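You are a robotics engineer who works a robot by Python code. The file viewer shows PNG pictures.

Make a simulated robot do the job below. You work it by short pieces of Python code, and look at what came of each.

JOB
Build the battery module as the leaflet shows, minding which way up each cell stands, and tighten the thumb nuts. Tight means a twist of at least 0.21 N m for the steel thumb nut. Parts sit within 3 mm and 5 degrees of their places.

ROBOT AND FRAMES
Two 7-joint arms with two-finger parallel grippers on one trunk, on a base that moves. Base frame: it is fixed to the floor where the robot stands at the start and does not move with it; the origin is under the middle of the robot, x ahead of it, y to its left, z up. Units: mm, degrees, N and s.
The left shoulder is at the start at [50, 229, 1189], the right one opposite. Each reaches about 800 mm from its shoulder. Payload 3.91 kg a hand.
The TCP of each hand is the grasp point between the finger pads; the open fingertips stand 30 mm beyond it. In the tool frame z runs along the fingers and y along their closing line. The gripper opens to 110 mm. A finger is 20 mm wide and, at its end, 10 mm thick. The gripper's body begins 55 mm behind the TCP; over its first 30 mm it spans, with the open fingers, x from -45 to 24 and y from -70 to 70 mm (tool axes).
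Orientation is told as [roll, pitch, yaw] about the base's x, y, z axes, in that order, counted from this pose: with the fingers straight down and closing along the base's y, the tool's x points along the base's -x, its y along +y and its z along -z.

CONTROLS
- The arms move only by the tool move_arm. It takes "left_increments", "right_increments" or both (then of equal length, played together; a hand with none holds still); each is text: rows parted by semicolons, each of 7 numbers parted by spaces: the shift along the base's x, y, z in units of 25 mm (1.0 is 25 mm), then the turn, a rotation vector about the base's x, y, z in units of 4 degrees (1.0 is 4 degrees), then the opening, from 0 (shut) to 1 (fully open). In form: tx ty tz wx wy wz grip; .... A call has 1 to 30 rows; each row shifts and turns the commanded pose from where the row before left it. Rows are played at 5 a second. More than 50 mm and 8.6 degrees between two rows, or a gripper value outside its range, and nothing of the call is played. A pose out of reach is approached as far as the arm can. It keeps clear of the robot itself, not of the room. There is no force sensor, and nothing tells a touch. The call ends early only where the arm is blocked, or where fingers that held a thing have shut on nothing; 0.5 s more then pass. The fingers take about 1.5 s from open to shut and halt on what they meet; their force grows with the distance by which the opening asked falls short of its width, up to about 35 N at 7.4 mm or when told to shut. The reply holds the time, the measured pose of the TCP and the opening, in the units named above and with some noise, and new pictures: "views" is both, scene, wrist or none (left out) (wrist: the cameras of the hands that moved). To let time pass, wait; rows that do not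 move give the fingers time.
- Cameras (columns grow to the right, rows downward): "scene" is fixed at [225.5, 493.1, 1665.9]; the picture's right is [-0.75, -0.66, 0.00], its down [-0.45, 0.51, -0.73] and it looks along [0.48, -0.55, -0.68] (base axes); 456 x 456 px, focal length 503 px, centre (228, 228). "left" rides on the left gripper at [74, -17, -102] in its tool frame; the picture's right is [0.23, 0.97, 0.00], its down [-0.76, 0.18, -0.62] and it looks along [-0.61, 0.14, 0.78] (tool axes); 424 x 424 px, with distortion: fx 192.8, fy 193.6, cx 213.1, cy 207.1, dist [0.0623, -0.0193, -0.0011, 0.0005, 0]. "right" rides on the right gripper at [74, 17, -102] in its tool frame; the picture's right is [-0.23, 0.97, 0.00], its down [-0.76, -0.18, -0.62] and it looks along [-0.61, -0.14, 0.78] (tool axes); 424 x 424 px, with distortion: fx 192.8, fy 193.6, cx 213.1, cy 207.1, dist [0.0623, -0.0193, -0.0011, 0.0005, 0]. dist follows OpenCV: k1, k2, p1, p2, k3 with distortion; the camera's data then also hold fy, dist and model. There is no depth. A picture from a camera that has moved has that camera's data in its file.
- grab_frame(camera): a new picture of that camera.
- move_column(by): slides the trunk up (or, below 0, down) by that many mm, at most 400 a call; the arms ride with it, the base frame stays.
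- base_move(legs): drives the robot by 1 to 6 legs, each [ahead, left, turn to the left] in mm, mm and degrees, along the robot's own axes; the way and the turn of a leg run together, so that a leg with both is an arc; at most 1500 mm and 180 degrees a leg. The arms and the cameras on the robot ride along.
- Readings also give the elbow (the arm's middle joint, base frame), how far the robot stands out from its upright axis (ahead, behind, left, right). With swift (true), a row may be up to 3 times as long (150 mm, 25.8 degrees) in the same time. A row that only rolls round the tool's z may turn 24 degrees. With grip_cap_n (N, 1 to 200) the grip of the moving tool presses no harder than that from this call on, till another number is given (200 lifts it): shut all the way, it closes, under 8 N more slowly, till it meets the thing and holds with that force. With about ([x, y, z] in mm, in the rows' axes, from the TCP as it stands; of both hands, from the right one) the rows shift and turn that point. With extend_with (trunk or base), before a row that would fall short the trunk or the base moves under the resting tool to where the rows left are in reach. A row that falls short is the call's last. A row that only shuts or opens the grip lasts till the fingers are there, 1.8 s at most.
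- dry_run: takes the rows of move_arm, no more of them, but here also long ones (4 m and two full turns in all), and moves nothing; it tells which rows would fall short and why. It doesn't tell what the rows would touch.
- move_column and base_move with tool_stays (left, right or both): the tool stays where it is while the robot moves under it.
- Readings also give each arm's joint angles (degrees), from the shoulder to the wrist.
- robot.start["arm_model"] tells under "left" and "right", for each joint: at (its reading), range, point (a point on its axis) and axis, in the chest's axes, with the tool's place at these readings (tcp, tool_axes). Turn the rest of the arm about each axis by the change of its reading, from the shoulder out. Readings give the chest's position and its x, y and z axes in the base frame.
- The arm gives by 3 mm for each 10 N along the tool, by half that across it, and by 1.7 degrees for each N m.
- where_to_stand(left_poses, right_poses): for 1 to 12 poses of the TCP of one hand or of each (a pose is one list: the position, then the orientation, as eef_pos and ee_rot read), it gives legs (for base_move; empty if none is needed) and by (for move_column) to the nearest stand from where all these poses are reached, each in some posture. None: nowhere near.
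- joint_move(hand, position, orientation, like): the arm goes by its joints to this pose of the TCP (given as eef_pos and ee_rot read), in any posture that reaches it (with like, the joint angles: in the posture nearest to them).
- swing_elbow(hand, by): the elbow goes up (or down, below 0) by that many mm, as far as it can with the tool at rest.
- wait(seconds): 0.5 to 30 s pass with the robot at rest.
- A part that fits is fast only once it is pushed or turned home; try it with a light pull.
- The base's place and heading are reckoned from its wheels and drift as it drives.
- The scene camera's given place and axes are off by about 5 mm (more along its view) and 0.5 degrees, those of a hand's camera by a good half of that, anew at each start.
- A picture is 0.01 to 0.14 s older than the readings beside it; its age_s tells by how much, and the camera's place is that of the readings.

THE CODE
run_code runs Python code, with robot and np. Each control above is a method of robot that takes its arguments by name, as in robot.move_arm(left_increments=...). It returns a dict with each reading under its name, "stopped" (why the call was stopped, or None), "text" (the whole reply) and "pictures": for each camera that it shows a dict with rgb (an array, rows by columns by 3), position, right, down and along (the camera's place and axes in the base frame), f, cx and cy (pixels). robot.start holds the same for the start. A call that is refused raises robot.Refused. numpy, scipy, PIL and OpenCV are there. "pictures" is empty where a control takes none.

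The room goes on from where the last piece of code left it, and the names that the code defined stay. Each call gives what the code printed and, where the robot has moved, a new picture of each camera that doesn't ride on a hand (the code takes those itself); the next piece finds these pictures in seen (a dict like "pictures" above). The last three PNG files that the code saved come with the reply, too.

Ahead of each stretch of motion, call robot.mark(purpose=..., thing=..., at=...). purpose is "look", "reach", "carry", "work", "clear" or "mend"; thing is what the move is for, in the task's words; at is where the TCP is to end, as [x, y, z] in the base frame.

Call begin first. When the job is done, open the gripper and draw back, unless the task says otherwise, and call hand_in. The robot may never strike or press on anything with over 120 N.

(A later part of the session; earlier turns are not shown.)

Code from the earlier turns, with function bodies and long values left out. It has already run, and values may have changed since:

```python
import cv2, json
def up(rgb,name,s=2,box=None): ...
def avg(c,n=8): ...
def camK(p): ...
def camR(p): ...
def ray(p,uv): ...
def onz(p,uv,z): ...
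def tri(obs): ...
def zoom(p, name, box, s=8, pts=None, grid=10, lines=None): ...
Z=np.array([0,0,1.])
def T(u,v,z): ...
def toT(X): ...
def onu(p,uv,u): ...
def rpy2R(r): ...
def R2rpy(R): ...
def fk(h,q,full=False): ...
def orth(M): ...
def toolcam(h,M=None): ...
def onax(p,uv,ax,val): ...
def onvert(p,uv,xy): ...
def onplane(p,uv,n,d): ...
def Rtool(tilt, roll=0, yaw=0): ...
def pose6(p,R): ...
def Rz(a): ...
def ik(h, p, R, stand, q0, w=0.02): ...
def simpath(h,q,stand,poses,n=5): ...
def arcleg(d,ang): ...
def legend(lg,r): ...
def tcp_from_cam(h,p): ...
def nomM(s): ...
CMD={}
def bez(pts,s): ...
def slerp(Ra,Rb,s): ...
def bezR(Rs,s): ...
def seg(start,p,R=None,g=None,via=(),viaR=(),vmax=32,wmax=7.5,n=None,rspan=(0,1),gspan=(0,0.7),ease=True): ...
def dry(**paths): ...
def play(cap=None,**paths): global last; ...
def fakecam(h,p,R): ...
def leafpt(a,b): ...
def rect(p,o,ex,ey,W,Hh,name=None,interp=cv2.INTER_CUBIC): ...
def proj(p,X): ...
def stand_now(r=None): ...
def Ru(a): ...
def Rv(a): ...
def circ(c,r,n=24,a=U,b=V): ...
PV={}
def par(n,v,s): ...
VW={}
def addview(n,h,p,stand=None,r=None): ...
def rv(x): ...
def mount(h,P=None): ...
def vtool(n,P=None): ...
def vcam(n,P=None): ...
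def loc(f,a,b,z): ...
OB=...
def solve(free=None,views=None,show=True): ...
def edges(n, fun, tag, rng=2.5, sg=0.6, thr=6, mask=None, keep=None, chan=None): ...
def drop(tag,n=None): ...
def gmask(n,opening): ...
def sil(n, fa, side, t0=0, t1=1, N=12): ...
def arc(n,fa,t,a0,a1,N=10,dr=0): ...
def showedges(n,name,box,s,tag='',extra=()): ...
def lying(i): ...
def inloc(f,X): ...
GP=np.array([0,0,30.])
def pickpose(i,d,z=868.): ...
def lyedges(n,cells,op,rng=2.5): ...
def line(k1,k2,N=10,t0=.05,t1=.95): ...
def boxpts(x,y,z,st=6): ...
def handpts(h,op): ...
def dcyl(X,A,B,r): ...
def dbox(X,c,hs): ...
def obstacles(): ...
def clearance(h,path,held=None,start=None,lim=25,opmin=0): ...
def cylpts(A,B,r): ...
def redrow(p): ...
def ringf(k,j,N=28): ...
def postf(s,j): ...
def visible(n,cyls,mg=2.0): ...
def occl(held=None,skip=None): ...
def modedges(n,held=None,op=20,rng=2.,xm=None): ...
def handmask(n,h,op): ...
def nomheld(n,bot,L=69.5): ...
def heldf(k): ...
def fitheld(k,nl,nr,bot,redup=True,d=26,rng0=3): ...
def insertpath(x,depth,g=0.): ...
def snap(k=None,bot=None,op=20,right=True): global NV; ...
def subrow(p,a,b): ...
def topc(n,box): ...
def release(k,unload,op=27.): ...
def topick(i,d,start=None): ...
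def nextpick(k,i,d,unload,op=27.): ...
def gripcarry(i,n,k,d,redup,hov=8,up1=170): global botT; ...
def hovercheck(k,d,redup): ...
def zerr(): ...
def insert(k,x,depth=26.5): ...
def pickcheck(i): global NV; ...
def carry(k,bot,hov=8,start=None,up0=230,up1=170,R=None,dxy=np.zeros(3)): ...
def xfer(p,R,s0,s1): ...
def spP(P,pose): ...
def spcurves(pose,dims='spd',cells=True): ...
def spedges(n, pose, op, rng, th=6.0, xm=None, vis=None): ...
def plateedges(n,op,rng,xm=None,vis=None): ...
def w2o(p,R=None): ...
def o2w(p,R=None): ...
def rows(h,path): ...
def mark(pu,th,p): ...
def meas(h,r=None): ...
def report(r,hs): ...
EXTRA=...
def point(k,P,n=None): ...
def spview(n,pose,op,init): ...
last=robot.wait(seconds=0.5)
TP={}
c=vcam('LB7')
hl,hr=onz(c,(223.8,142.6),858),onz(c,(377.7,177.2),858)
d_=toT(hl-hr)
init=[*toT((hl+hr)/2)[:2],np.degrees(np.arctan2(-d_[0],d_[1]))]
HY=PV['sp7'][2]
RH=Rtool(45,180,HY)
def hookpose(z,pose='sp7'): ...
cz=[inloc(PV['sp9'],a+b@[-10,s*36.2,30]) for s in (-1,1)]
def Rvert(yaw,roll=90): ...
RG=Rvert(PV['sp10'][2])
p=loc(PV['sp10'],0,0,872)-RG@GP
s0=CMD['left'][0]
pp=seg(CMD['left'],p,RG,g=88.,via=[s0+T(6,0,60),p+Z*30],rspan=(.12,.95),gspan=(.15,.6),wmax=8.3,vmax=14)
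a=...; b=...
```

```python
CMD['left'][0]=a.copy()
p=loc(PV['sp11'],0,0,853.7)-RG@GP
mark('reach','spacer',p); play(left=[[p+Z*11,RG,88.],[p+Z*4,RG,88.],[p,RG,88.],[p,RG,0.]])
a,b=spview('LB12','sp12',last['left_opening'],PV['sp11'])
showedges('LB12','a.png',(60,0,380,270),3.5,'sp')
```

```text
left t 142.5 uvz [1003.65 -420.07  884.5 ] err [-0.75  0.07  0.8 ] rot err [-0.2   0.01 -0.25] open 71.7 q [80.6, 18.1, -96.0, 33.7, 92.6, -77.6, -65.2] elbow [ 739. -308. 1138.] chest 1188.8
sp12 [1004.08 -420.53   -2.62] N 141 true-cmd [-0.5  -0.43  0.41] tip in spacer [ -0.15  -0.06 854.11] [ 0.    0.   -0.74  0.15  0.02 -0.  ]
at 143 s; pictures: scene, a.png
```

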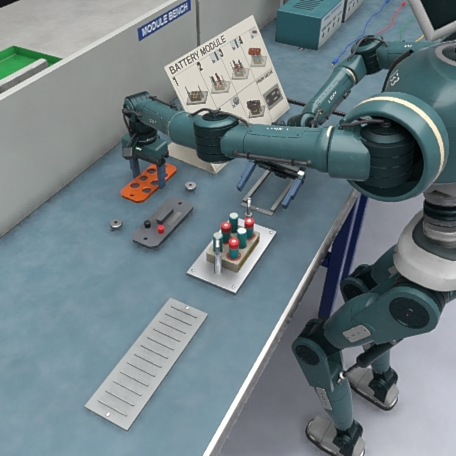

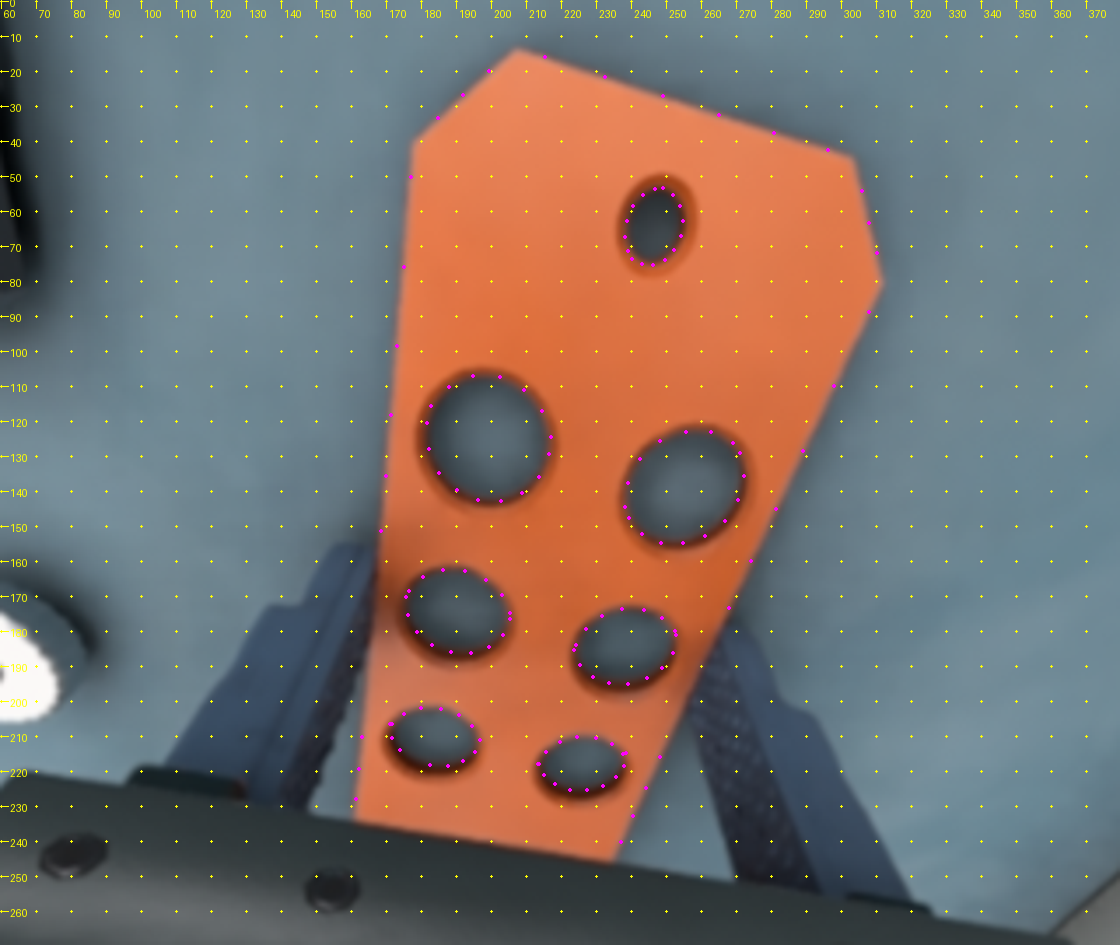

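```python
EXTRA.pop('spacer')
RM=Rvert(PV['mod'][2]); p=loc(PV['mod'],0,0,970)-RM@GP; s0=CMD['left'][0]
pc=seg(CMD['left'],p,RM,via=[s0+Z*130,p+T(90,0,45),p+Z*45],vmax=24)
heldsp=boxpts((-87,87),(-36,36),(25,31),5)
clearance('left',pc,heldsp,opmin=72,lim=50)
if 'every row' in dry(left=pc)['text']:
    mark('carry','spacer',p); play(left=pc[:2])
    Lx=avg('left',8); om=lambda q:(q['rgb']@np.array([1,-.3,-.7]))>45
    dd=(om(Lx)^om(VW['LB12']['p'])).sum()/om(Lx).sum(); print('changed',dd)
    if dd<.04 and last['left_opening']>70:
        play(left=pc[2:])
        addview('LB13','left',avg('left',20),'stB',last); addview('RB13','right',avg('right',10),'stB',last)
        zoom(vcam('LB13'),'a.png',(60,0,380,270),3.5); zoom(vcam('RB13'),'b.png',(110,0,290,200),5)
    else: up(Lx['rgb'],'a.png',2.4)
```

```text
rows 19 {('fing', 'table'): (7.5, 0), ('fing', 'lid'): (40.6, 1), ('held', 'table'): (6.5, 0), ('held', 'lid'): (45.7, 1), ('held', 'postL'): (6.5, 18), ('held', 'postR'): (6.5, 18), ('fing', 'BM'): (37.1, 18), ('fing', 'FM'): (37.1, 18), ('held', 'BM'): (35.5, 18), ('held', 'FL'): (35.5, 18), ('held', 'FR'): (35.5, 18), ('held', 'BL'): (35.5, 18), ('held', 'BR'): (35.5, 18), ('held', 'FM'): (35.5, 18), ('fing', 'FL'): (41.9, 18), ('fing', 'FR'): (41.9, 18), ('fing', 'BL'): (41.9, 18), ('fing', 'BR'): (41.9, 18)}
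{'left': 19} every row is in reach
left t 143.4 uvz [ 998.72 -416.62  916.2 ] err [ 0.64 -0.14 -1.56] rot err [-0.1   0.   -0.29] open 71.7 q [84.6, 22.5, -97.9, 42.3, 94.2, -79.5, -61.2] elbow [ 738. -283. 1161.] chest 1190.7
changed 0.012995997430449177
left t 147.1 uvz [ 688.68 -287.12  999.4 ] err [-0.49  0.33 -0.6 ] rot err [0.   0.   0.03] open 71.7 q [97.3, 84.6, -97.5, 137.0, 90.3, -89.3, -26.6] elbow [ 544.  -32. 1191.] chest 1190.1
at 147 s; pictures: scene, a.png, b.png
```

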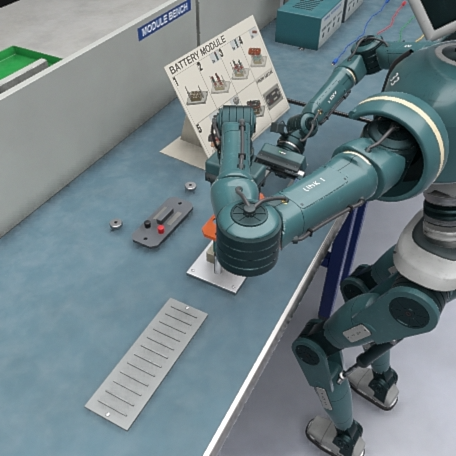

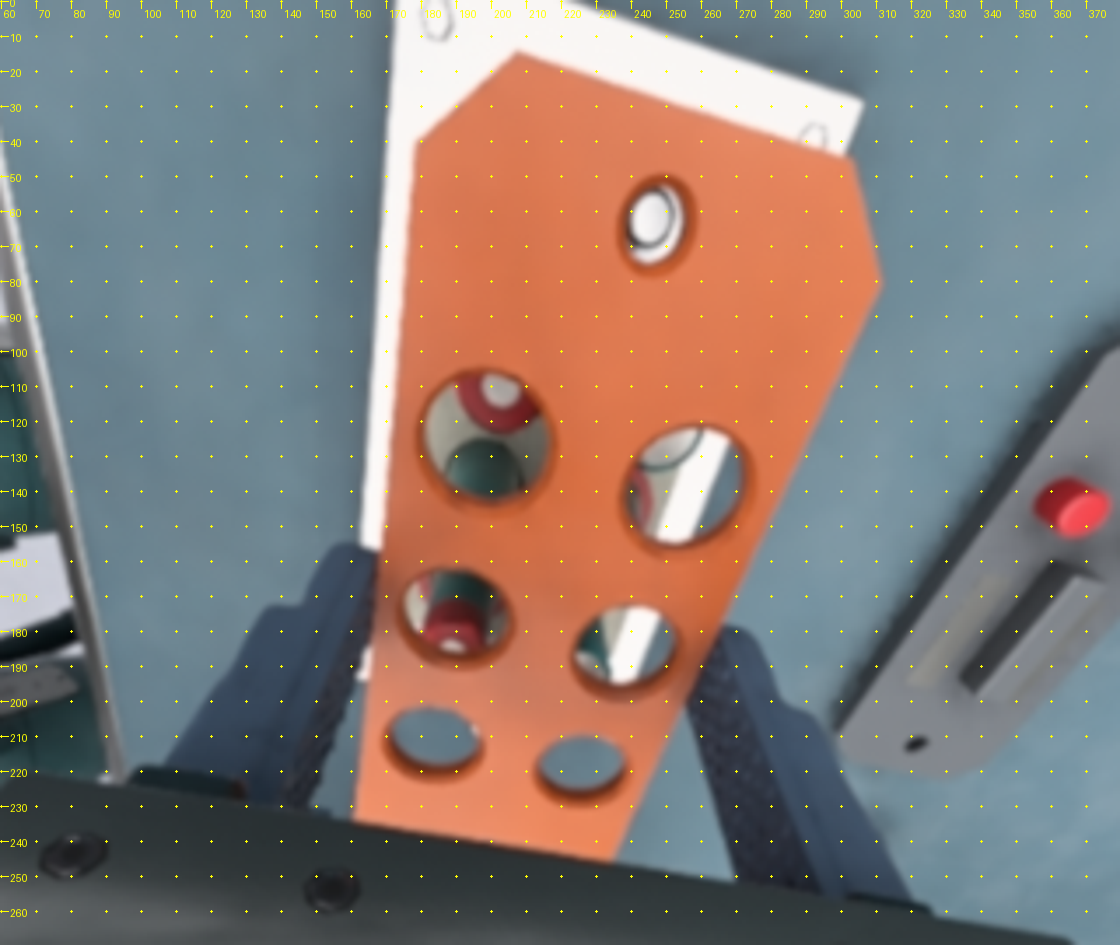

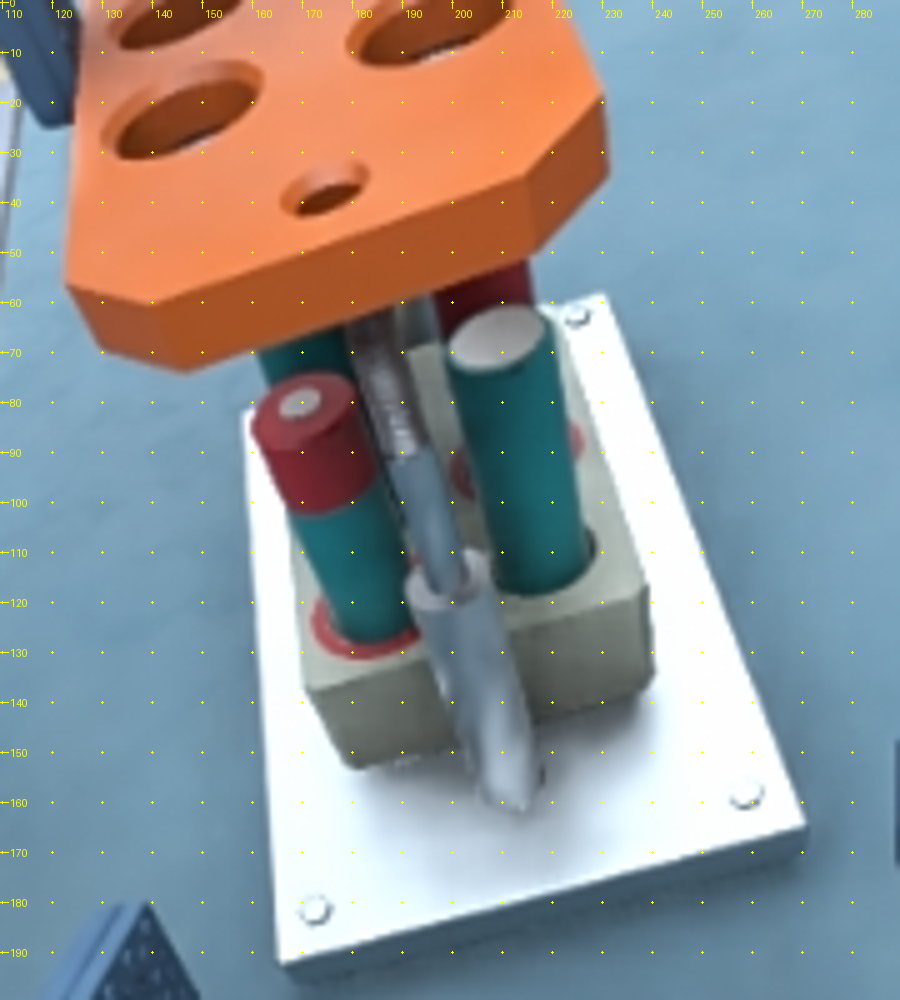

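```python
_point3=point
def point(k,P,n=None):
    if k[0]=='q':   # ('q',pose,dims,su,sv,which,bottom)
        f=spP(P,k[1]); D=P[k[2]]; dz=-D[3]*k[6]
        if k[5]=='hole': return f(0,k[4]*P['post'][0],dz)
        return f(k[3]*D[0],k[4]*(D[1]-D[2]),dz) if k[5]=='side' else f(k[3]*(D[0]-D[2]),k[4]*D[1],dz)
    if k[0]=='n': return _point3('h'+k[1:],P)+Z*44.3
    return _point3(k,P,n)
par('spD',[36,86,12,7],[1,1,1,2]); par('spA',[*PV['mod'],975,0,0],[5,5,3,5,1,1])
Q=lambda su,sv,w,b=0,pose='spA',D='spD':('q',pose,D,su,sv,w,b)
def obsview(n):
    m=((VW[n]['p']['rgb']@np.array([1,-.3,-.7]))>45).astype(np.uint8); m[100:]=0; m=cv2.dilate(m,np.ones((9,9),np.uint8)); m[:78,:240]=1
    for rg in (3,1.5): modedges(n,None,110,rg,m); plateedges(n,110,rg,m); solve(['n'+n],[n],show=False)
obsview('RB13')
OB['RB13']={Q(-1,-1,'side'):(122.4,56.3),Q(-1,-1,'end'):(139.6,60.3),Q(1,-1,'end'):(214.6,34.3),Q(1,-1,'side'):(230.4,18),Q(-1,-1,'side',1):(130,70),Q(-1,-1,'end',1):(146.6,74.2),Q(1,-1,'end',1):(216.4,50.2),Q(1,-1,'side',1):(231.5,34.3),Q(0,-1,'hole'):(174.4,37.2)}
OB['LB13']={Q(-1,1,'side'):(178.3,40.3),Q(-1,1,'end'):(207,14),Q(1,1,'end'):(302.8,44.8),Q(1,1,'side'):(312,81),Q(0,1,'hole'):(247.1,64.2),'sL3':(245.6,61.9),'pBL':(306.5,28.3),'nFL':(203,111),'nFR':(188.6,184)}
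n='LB13'; m=cv2.dilate(cv2.morphologyEx(((VW[n]['p']['rgb']@np.array([1,-.3,-.7]))>45).astype(np.uint8),cv2.MORPH_CLOSE,np.ones((45,45),np.uint8)),np.ones((5,5),np.uint8))
def longedge(pose,D,s): 
    t=np.linspace(-55,68,14); return lambda P:spP(P,pose)(s*P[D][0],t)
for rg in (2.5,1.5):
    plateedges(n,72,rg,m); drop('sp',n)
    for s in (-1,1): edges(n,longedge('spA','spD',s),'sp',rg,mask=gmask(n,72),chan=[1,-.3,-.7])
    solve(['spA','spD','nLB13','nRB13'],['LB13','RB13'],show=rg<2)
for n in ('LB13','RB13'): print(n,(proj(vcam(n),[point(k,PV,n) for k in OB[n]])-np.array(list(OB[n].values()))).T)
for s,k in ((1,'sL3'),(-1,'sR3')): print(k,toT(point(Q(0,s,'hole',1),PV)-point(k,PV)))
print('true-cmd',toT(vtool('LB13')[0]-CMD['left'][0]))
```

```text
spA [688.792, -287.71, -0.512, 975.377, 0.129, -0.234] +- [0.13 0.2  0.09 0.36 0.23 0.17]
spD [36.124, 85.243, 12.057, 8.097] +- [0.13 0.15 0.1  0.13]
nLB13 [0.239, -1.162, -0.151, 0.002, -0.044, -0.01] +- [0.17 0.17 0.4  0.08 0.09 0.08]
nRB13 [-0.166, -1.011, -0.165, -0.03, -0.039, 0.042] +- [0.21 0.28 0.35 0.1  0.09 0.09]
LB13 [[-0.27  0.28  0.17 -0.51  0.24 -0.24  0.84 -0.64  0.08]
 [ 0.18 -0.19  0.19 -0.33  0.06  0.42  0.21 -0.72  2.12]]
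RB13 [[ 0.01 -0.01 -0.17 -0.26 -0.17 -0.22  0.56  0.17  0.13]
 [-0.09  0.24 -0.05 -0.29 -0.29  0.28  0.14 -0.06  0.15]]
sL3 [-0.48 -0.23  4.92]
sR3 [-0.2  -0.24  4.59]
true-cmd [-0.48 -0.71 -0.17]
at 147 s; pictures: none, as the robot has not moved
```

```python
def zerr(): return (meas('left')[0]-CMD['left'][0])[2]
p0=CMD['left'][0]+T(.35,.25,0); zb=PV['spA'][3]-PV['spD'][3]; R=Rz(-.1)@RM
at=lambda z:[p0+Z*(z-zb),R,0.]
mark('carry','spacer',at(917.2)[0]); play(left=[at(z) for z in (965,962.5,960,957)])
ok=zerr()<1.8
if ok: play(left=[at(z) for z in (951,943,936,932.5,929)]); ok=zerr()<1.8
if ok: play(left=[at(z) for z in (925,921,918.5,917.0)])
addview('LB14','left',avg('left',16),'stB',last); addview('RB14','right',avg('right',10),'stB',last)
VW['RB14']['tcp'],VW['RB14']['R']=VW['RB13']['tcp'],VW['RB13']['R']; PV['nRB14'][:]=PV['nRB13']
par('spB',[*PV['mod'],918.2+8.1,0,0],[5,5,3,5,1,1])
def outline(pose,D,b): 
    ks=[(-1,-1,'side'),(-1,-1,'end'),(1,-1,'end'),(1,-1,'side'),(1,1,'side'),(1,1,'end'),(-1,1,'end'),(-1,1,'side'),(-1,-1,'side')]
    return [point(Q(*k,b,pose,D),PV) for k in ks]
showedges('LB14','a.png',(60,0,380,270),3,extra=[outline('spB','spD',0)]); showedges('RB14','b.png',(110,0,290,200),5,extra=[outline('spB','spD',0),outline('spB','spD',1)[:4]])
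```

```text
left t 148.2 uvz [ 689.33 -286.56  989.5 ] err [-0.19  0.65 -0.22] rot err [0.   0.   0.03] open 71.7 q [95.9, 84.6, -98.4, 136.8, 88.5, -87.8, -26.8] elbow [ 544.  -31. 1189.] chest 1190.1
left t 149.5 uvz [ 688.97 -287.61  961.4 ] err [-0.54 -0.4  -0.32] rot err [0.   0.   0.03] open 71.7 q [91.9, 84.0, -100.8, 136.3, 83.6, -83.6, -26.4] elbow [ 546.  -32. 1189.] chest 1190.1
left t 150.6 uvz [ 689.36 -287.29  948.7 ] err [-0.16 -0.08 -1.02] rot err [-0.2   0.   -0.07] open 71.7 q [90.2, 83.8, -101.8, 135.7, 81.7, -81.8, -26.5] elbow [ 543.  -33. 1189.] chest 1190.1
at 151 s; pictures: scene, a.png, b.png
```

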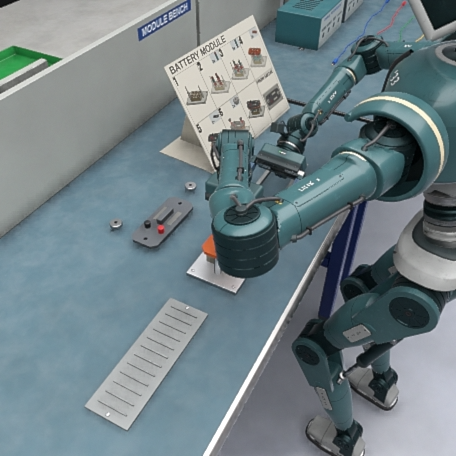

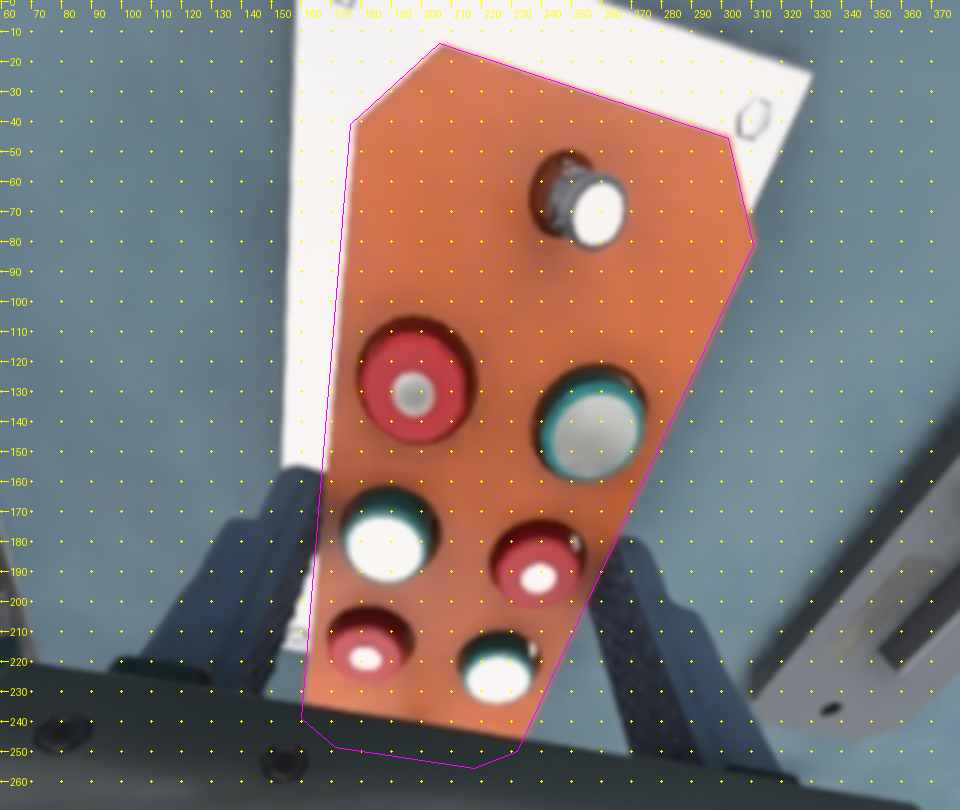

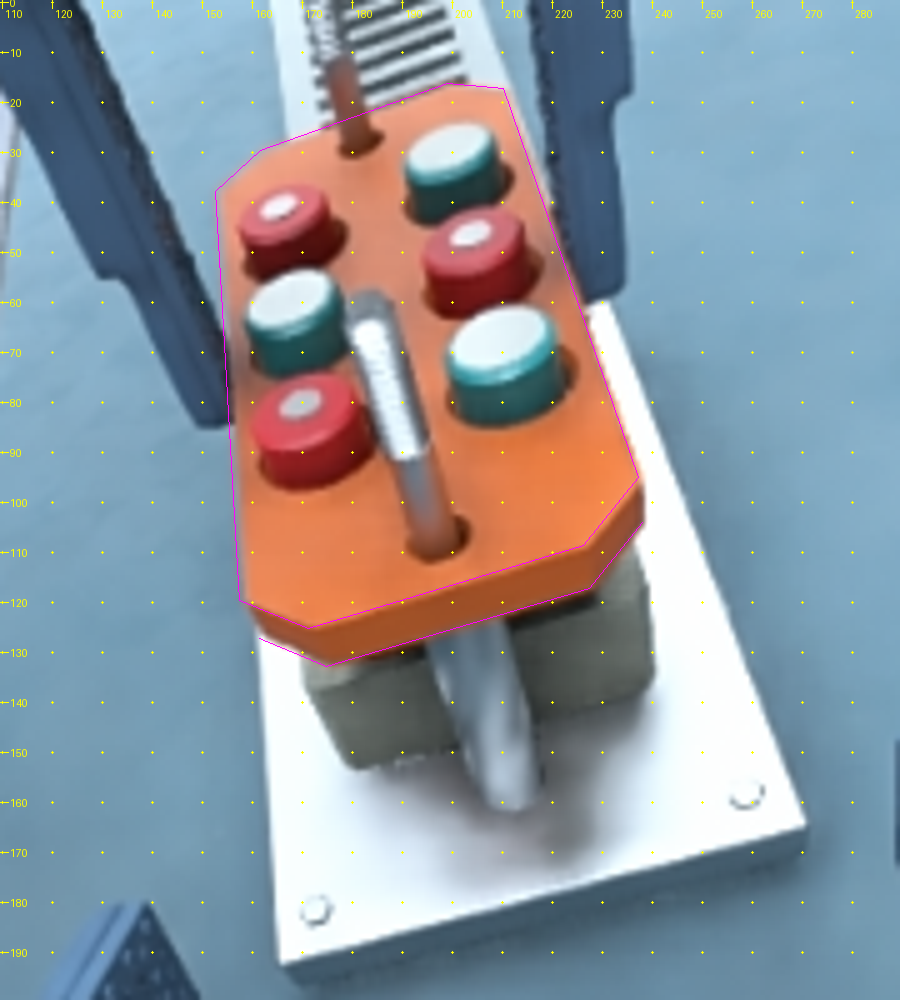

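```python
z0=meas('left')[0][2]; mark('work','spacer',at(915)[0]); play(left=[at(916),at(915)]); dz=z0-meas('left')[0][2]; print('went down',dz)
d_=toT(TP['lidL']-TP['lidR']); lidc=toT((TP['lidL']+TP['lidR'])/2); lidyaw=np.degrees(np.arctan2(-d_[0],d_[1])); print(lidc,lidyaw)
if dz<1.5:
    p1=CMD['left'][0]+Z*(2-dz); rl=[[p1,R,0.],[p1,R,82.],[p1+Z*12,R,82.],[p1+T(4,0,34),R,82.]]
    RG=Rvert(lidyaw); p=loc([*lidc[:2],lidyaw],0,-3,896)-RG@GP
    pp=seg(rl[-1],p,RG,g=32.,via=[rl[-1][0]+T(25,0,30),p+T(-20,0,80)],vmax=28,gspan=(.1,.8))
    clearance('left',pp,start=rl[-1],lim=25)
    mark('clear','spacer',rl[-1][0]); play(left=rl)
    mark('reach','lid',p); play(left=pp)
    addview('LB15','left',avg('left',16),'stB',last); addview('RB15','right',avg('right',10),'stB',last); obsview('RB15')
    zoom(vcam('LB15'),'a.png',(120,0,340,270),4); showedges('RB15','b.png',(110,0,290,200),5,'zz',extra=[outline('spB','spD',0),outline('spB','spD',1)[:4]])
```

```text
left t 151.3 uvz [ 689.26 -287.26  948.7 ] err [-0.25 -0.06  0.98] rot err [-0.1   0.   -0.07] open 71.7 q [90.1, 83.8, -101.8, 135.7, 81.7, -81.7, -26.5] elbow [ 543.  -33. 1189.] chest 1190.2
went down 0.0
[ 880.32 -296.95  867.69] -1.6013969894323719
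rows 9 {('fing', 'FM'): (24.3, 0), ('fing', 'lid'): (15.3, 8)}
left t 152.8 uvz [ 694.51 -288.11  984.4 ] err [ 0.99 -0.91  0.68] rot err [-0.2   0.   -0.07] open 82.5 q [93.7, 83.9, -97.2, 135.9, 87.7, -87.0, -27.0] elbow [ 544.  -31. 1186.] chest 1190.1
left t 155.1 uvz [ 879.91 -300.6   925.  ] err [-0.32 -0.65 -1.  ] rot err [-0.41 -0.19 -0.09] open 31.6 q [88.8, 57.9, -101.7, 90.8, 89.3, -77.0, -46.8] elbow [ 662. -113. 1180.] chest 1189.3
at 155 s; pictures: scene, a.png, b.png
```

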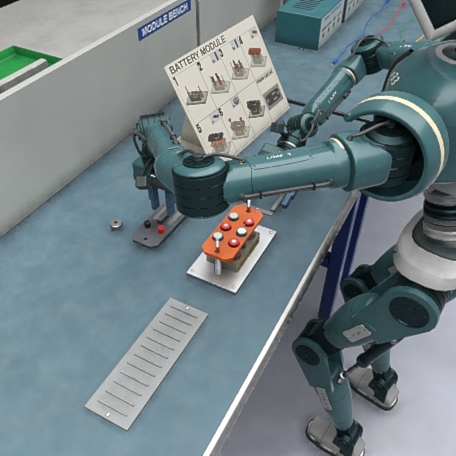

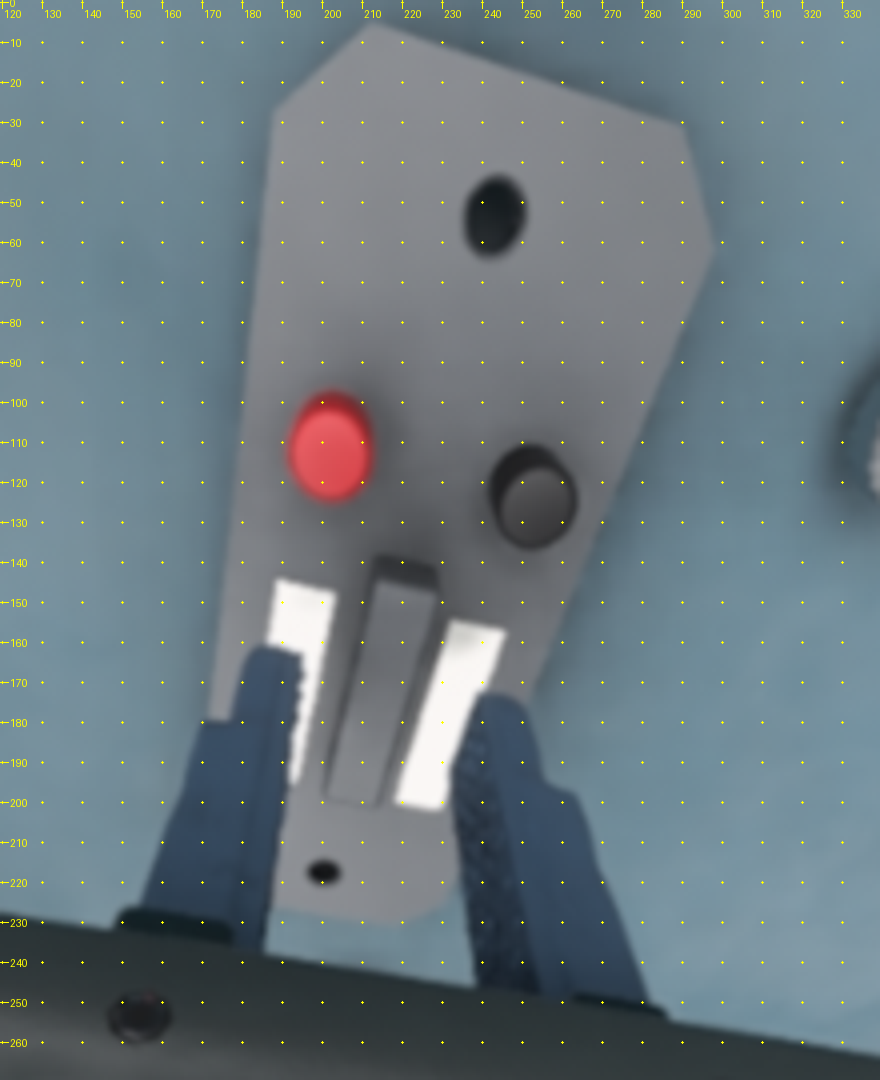

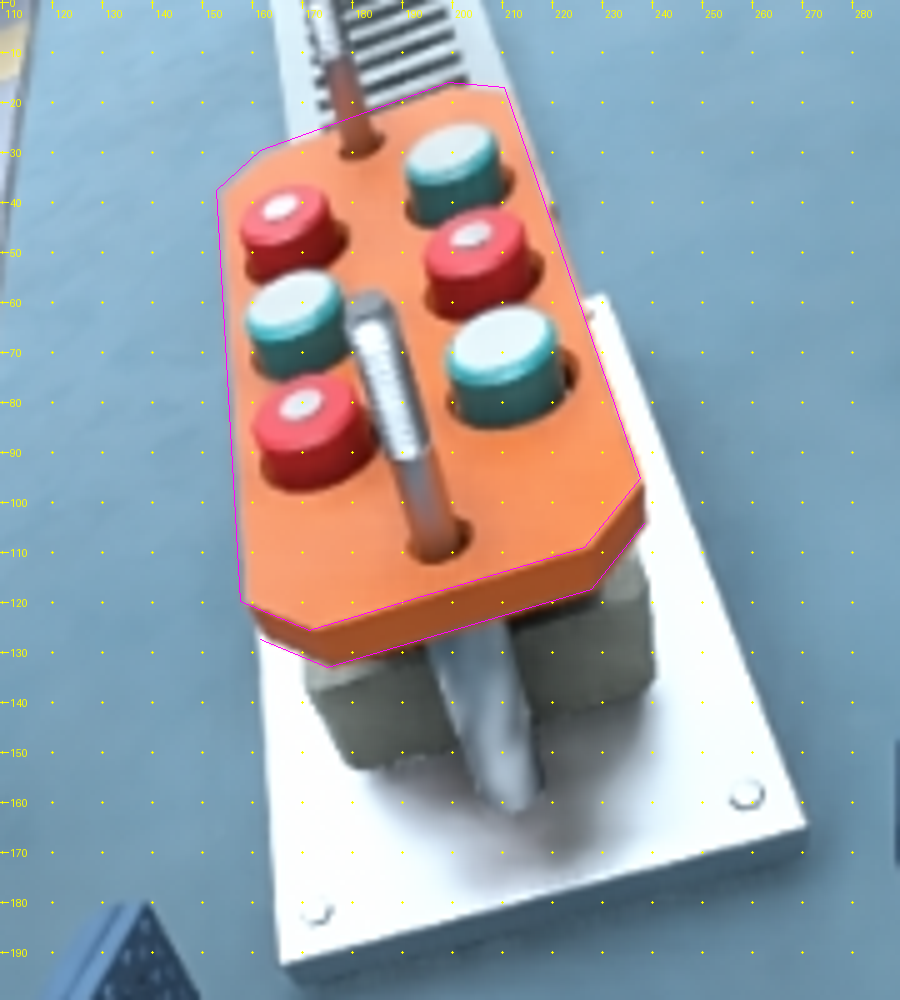

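```python
par('lidD',[36.1,85.3,12,8],[.5,.5,.5,1]); par('lid0',[*lidc[:2],lidyaw,867.7,0,0],[5,5,3,1,.05,.05])
QL=lambda su,sv,w,b=0,pose='lid0':('q',pose,'lidD',su,sv,w,b)
OB['LB15']={QL(-1,1,'side'):(187.7,27),QL(-1,1,'end'):(212,4.5),QL(1,1,'end'):(290,30.8),QL(1,1,'side'):(298.3,62),QL(0,1,'hole'):(243,53.5),QL(0,-1,'hole'):(200.4,217.4)}
OB['RB1']={QL(0,1,'hole'):(335.5,35.7),QL(0,-1,'hole'):(399.3,105.2),QL(-1,-1,'end'):(381.5,123.2),QL(-1,-1,'side'):(361.6,118.4),QL(-1,1,'side'):(306.5,43.5),QL(-1,-1,'end',1):(377,130)}
solve(['lid0','lidD','nLB15'],['LB15','RB1'])
for n in ('LB15','RB1'): print(n,(proj(vcam(n),[point(k,PV,n) for k in OB[n]])-np.array(list(OB[n].values()))).T)
a,b=vtool('LB15'); print('true-cmd',toT(a-CMD['left'][0]),inloc(PV['lid0'],a+b@GP))
CMD['left'][0]=a.copy(); RG=Rvert(PV['lid0'][2])
p=loc(PV['lid0'],0,-2,PV['lid0'][3]+1.5)-RG@GP
if np.linalg.norm((p-a)[:2])<4:
    mark('reach','lid',p); play(left=[[p+Z*18,RG,32.],[p+Z*9,RG,32.],[p+Z*3,RG,32.],[p,RG,32.],[p,RG,0.]])
    addview('LB16','left',avg('left',16),'stB',last); showedges('LB16','a.png',(120,0,340,270),4,extra=[outline('lid0','lidD',0)])
```

```text
lid0 [880.891, -296.923, -1.445, 867.774, 0.001, 0.001] +- [0.35 0.35 0.1  0.33 0.05 0.05]
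lidD [36.03, 87.854, 12.068, 8.111] +- [0.15 0.19 0.12 0.4 ]
nLB15 [0.522, -0.312, -0.216, -0.069, -0.027, 0.073] +- [0.3  0.44 0.43 0.12 0.12 0.1 ]
LB15 [[-0.01  0.02 -0.02 -0.32  0.27  0.24]
 [ 0.12  0.2   0.11 -0.17 -0.71  0.24]]
RB1 [[ 0.16  0.34 -0.11 -0.18 -0.14 -0.26]
 [-0.27  0.11 -0.1   0.15  0.08 -0.19]]
true-cmd [ 0.   -1.1  -0.55] [ -0.48  -4.35 895.45]
left t 156.9 uvz [ 881.5  -297.39  900.3 ] err [0.66 1.54 1.03] rot err [-0.41 -0.19 -0.24] open 13.5 q [85.6, 57.1, -102.1, 89.1, 87.9, -74.0, -47.4] elbow [ 663. -116. 1170.] chest 1189.3
at 157 s; pictures: scene, a.png
```

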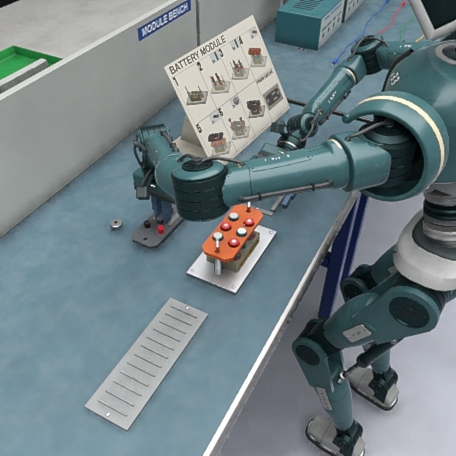

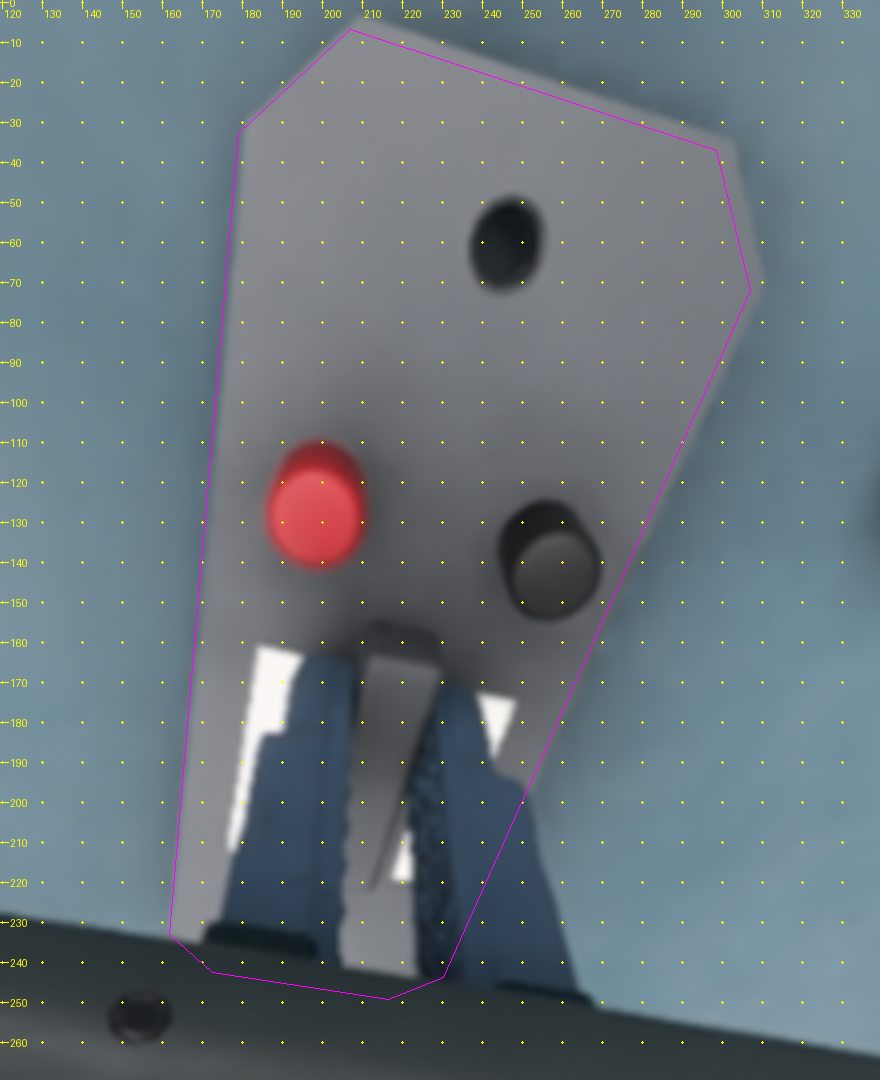

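```python
def lidedges(n,pose,op,rg,D='lidD'):
    drop('lid',n); m=gmask(n,op); C=spcurves(pose,D,False)
    for k in (('long',-1),('long',1),('end',1),('ch',-1,1),('ch',1,1)): edges(n,C[k],'lid',rg,mask=m,chan=[1,0,-1],thr=2)
par('lid1',PV['lid0'],[5,5,3,.2,.3,.3]); n='LB16'
OB[n]={QL(0,1,'hole',0,'lid1'):(246.1,60.7)}
for rg in (4,2,1.5): lidedges(n,'lid1',14,rg); solve(['lid1','n'+n],[n],show=rg<2)
a,b=vtool(n); f=spP(PV,'lid1'); lidT=(f(0,0)-a)@b; lidY=(f(0,1)-f(0,0))@b; print('lid centre in tool',lidT,np.degrees(lidY))
EXTRA.pop('lid'); EXTRA['spacer']=lambda X:dbox(X,[*PV['mod'][:2],922],[37,86,4.3])
RM=Rvert(PV['mod'][2]-.1+np.degrees(lidY[1])*0.5); p=loc(PV['mod'],.4,.5,985)-RM@lidT; s0=CMD['left'][0]
pc=seg(CMD['left'],p,RM,via=[s0+Z*140,p+T(60,0,45),p+Z*40],vmax=24)
heldl=boxpts((-88,88),(-36,36),(0,17),5)+lidT
clearance('left',pc,heldl,opmin=14,lim=25)
if 'every row' in dry(left=pc)['text']:
    mark('carry','lid',p); play(left=pc)
    addview('LB17','left',avg('left',20),'stB',last); addview('RB17','right',avg('right',10),'stB',last)
    zoom(vcam('LB17'),'a.png',(140,0,340,250),4.5); zoom(vcam('RB17'),'b.png',(100,0,250,130),7)
```

```text
lid1 [881.486, -295.784, -1.685, 867.949, 0.23, -0.151] +- [0.56 0.56 0.17 0.19 0.26 0.29]
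nLB16 [-0.004, -0.015, -1.324, -0.043, 0.015, 0.0] +- [0.55 0.55 0.36 0.12 0.12 0.12]
lid centre in tool [ 1.96 -0.15 31.32] [57.29 -0.   -0.65]
rows 14 {('fing', 'table'): (22.9, 0), ('held', 'table'): (4.6, 0), ('held', 'postL'): (5.5, 13), ('held', 'postR'): (5.5, 13)}
{'left': 14} every row is in reach
left t 160.1 uvz [ 690.57 -287.78 1016.  ] err [ 0.88  1.13 -0.32] rot err [-0.31 -0.4  -0.26] open 13.4 q [97.5, 84.7, -93.8, 136.9, 93.0, -91.7, -27.1] elbow [ 544.  -29. 1194.] chest 1189.4
at 160 s; pictures: scene, a.png, b.png
```

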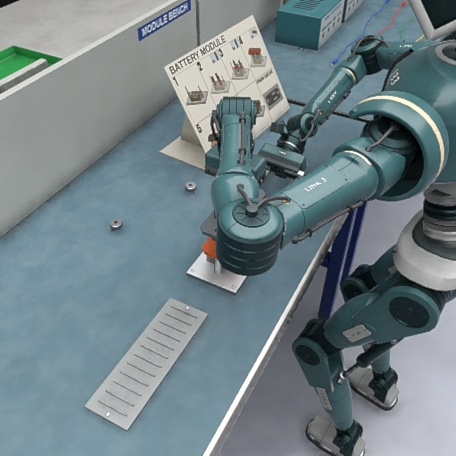

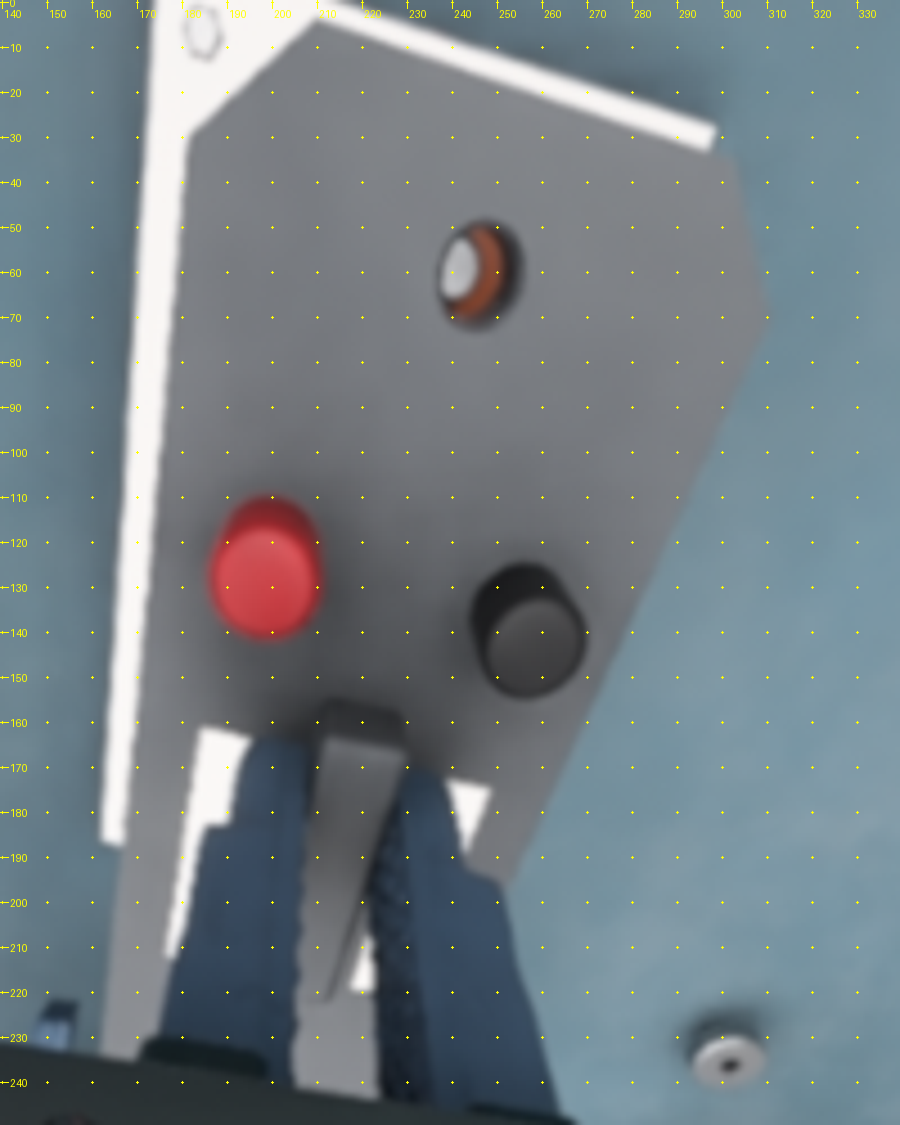

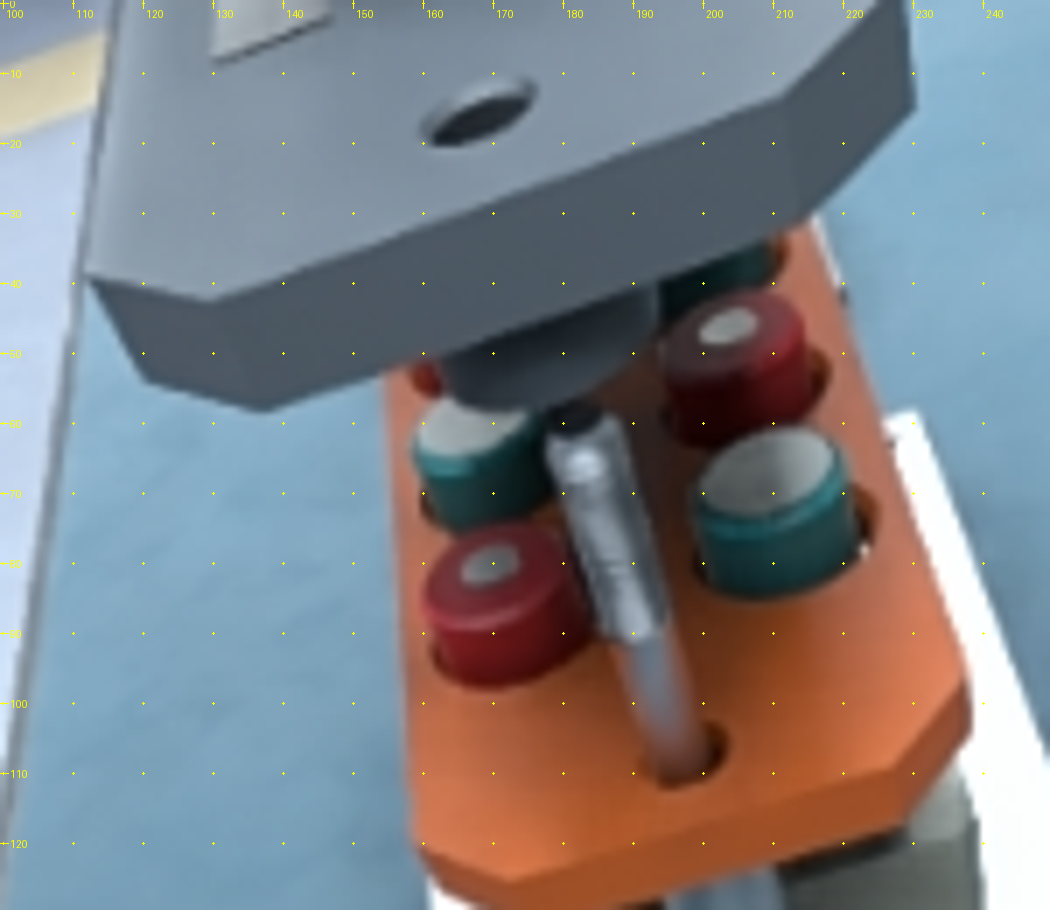

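```python
def obsview(n,ref='RB13'):
    VW[n]['tcp'],VW[n]['R']=VW[ref]['tcp'],VW[ref]['R']; par('n'+n,PV['n'+ref],[.4,.4,.4,.06,.06,.06])
    m=np.zeros((424,424),np.uint8); cv2.fillPoly(m,[np.array([(100,0),(240,0),(240,62),(230,70),(243,95),(243,110),(232,122),(175,138),(155,132)],np.int32)],1)
    for rg in (2.5,1.5): modedges(n,None,110,rg,m); plateedges(n,110,rg,m); solve(['n'+n],[n],show=False)
obsview('RB17')
par('lid2',[*PV['mod'],985,0,0],[5,5,3,5,1,1]); q=lambda *k:('q','lid2','lidD',*k)
OB['RB17']={q(-1,-1,'side',0):(112,38.8),q(-1,-1,'end',0):(130,42.6),q(1,-1,'end',0):(211.4,12.8),q(-1,-1,'side',1):(120.4,54),q(-1,-1,'end',1):(137.3,58.5),q(1,-1,'side',1):(230.3,14.8),q(0,-1,'hole',0):(168,15.3)}
OB['LB17']={q(-1,1,'side',0):(181,29.5),q(1,1,'side',0):(310.8,70.5),q(0,1,'hole',0):(246.3,60.9),'pBL':(299,27.2),'pFR':(161.8,186.3)}
n='LB17'; m=np.zeros((424,424),np.uint8); cv2.fillPoly(m,[np.round(proj(vcam(n),outline('lid2','lidD',0))).astype(np.int32)],1); m=cv2.dilate(m,np.ones((5,5),np.uint8))
for rg in (2.5,1.5):
    plateedges(n,14,rg,m); drop('lid',n); C=spcurves('lid2','lidD',False)
    edges(n,C['long',1],'lid',rg,mask=gmask(n,14),chan=[1,0,-1],thr=2)
    for k in (('long',-1),('end',1),('ch',-1,1)): edges(n,C[k],'lid',min(rg,2),mask=gmask(n,14),thr=20)
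    solve(['lid2','nLB17','nRB17'],['LB17','RB17'],show=rg<2)
for n in ('LB17','RB17'): print(n,(proj(vcam(n),[point(k,PV,n) for k in OB[n]])-np.array(list(OB[n].values()))).T)
f=spP(PV,'lid2')
for s,k in ((1,'sL3'),(-1,'sR3')): print(k,toT(f(0,s*PV['post'][0],-16)-point(k,PV)))
print('true-cmd',toT(vtool('LB17')[0]-CMD['left'][0]))
showedges('LB17','a.png',(220,40,270,85),14,extra=[circ(point('sL3',PV),3.3),circ(f(0,PV['post'][0],-16),4.7)])
```

```text
lid2 [689.472, -286.71, -1.078, 985.791, 0.302, -0.432] +- [0.18 0.24 0.11 0.32 0.2  0.15]
nLB17 [-0.32, -0.544, 0.366, 0.035, 0.041, -0.049] +- [0.25 0.27 0.38 0.09 0.09 0.08]
nRB17 [-0.263, -0.736, -0.07, -0.038, -0.036, 0.039] +- [0.18 0.23 0.29 0.06 0.06 0.05]
LB17 [[ 0.1  -0.12  0.38  0.25 -0.01]
 [ 0.56  0.27 -0.65  0.42  0.02]]
RB17 [[ 0.03 -0.09 -0.43  0.26  0.61  0.01 -0.12]
 [-0.28 -0.28  0.07  0.06  0.03 -0.06  0.24]]
sL3 [1.   0.82 7.66]
sR3 [-0.14  0.84  6.87]
true-cmd [-0.3   0.48  1.08]
at 160 s; pictures: a.png
```

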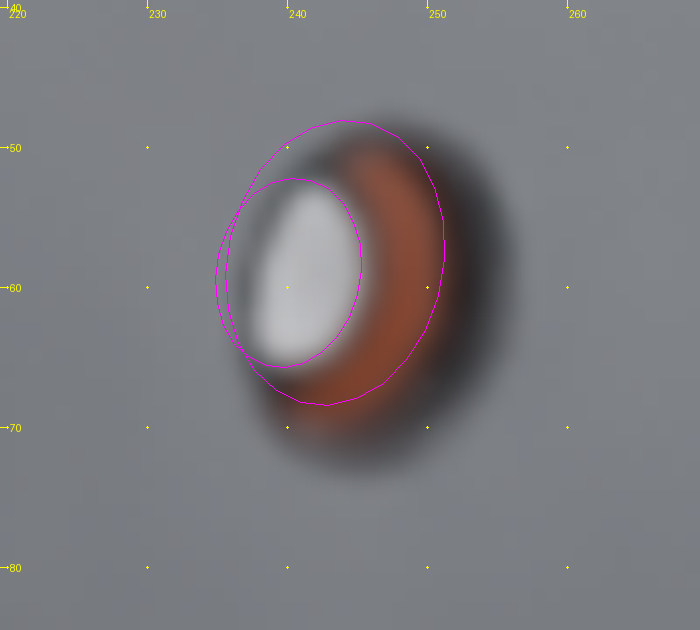

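```python
a,b=vtool('LB17'); cb=f(0,0,-16); dR=Rz(.45)@Ru(-.15)@Rv(.4)
R=dR@CMD['left'][1]; p0=CMD['left'][0]+(cb+dR@(a-cb)-a)+T(-.43,-.6,0); zb=cb[2]
at=lambda z:[p0+Z*(z-zb),R,0.]
mark('carry','lid',at(923.5)[0]); play(left=[at(z) for z in (966,963,960,956)])
ok=zerr()<2.6
if ok: play(left=[at(z) for z in (950,942,935,930,927,925,923.3)])
addview('RB18','right',avg('right',10),'stB',last); obsview('RB18')
par('lid3',[*PV['mod'],925.8+16,0,0],[5,5,3,5,1,1])
showedges('RB18','b.png',(130,0,260,150),7,'zz',extra=[outline('lid3','lidD',0),outline('lid3','lidD',1)[:4]])
```

```text
left t 161.2 uvz [ 689.8 -287.6 1002.4] err [ 0.18  1.79 -0.13] rot err [-0.45 -0.29 -0.31] open 13.4 q [95.5, 84.6, -95.1, 136.7, 91.1, -89.6, -26.7] elbow [ 543.  -31. 1193.] chest 1189.4
left t 162.7 uvz [ 688.36 -287.15  973.2 ] err [-1.25  2.24  3.37] rot err [-0.15 -0.4  -0.31] open 13.4 q [91.2, 84.2, -97.7, 136.3, 85.6, -85.2, -26.5] elbow [ 547.  -32. 1191.] chest 1189.6
at 163 s; pictures: scene, b.png
```

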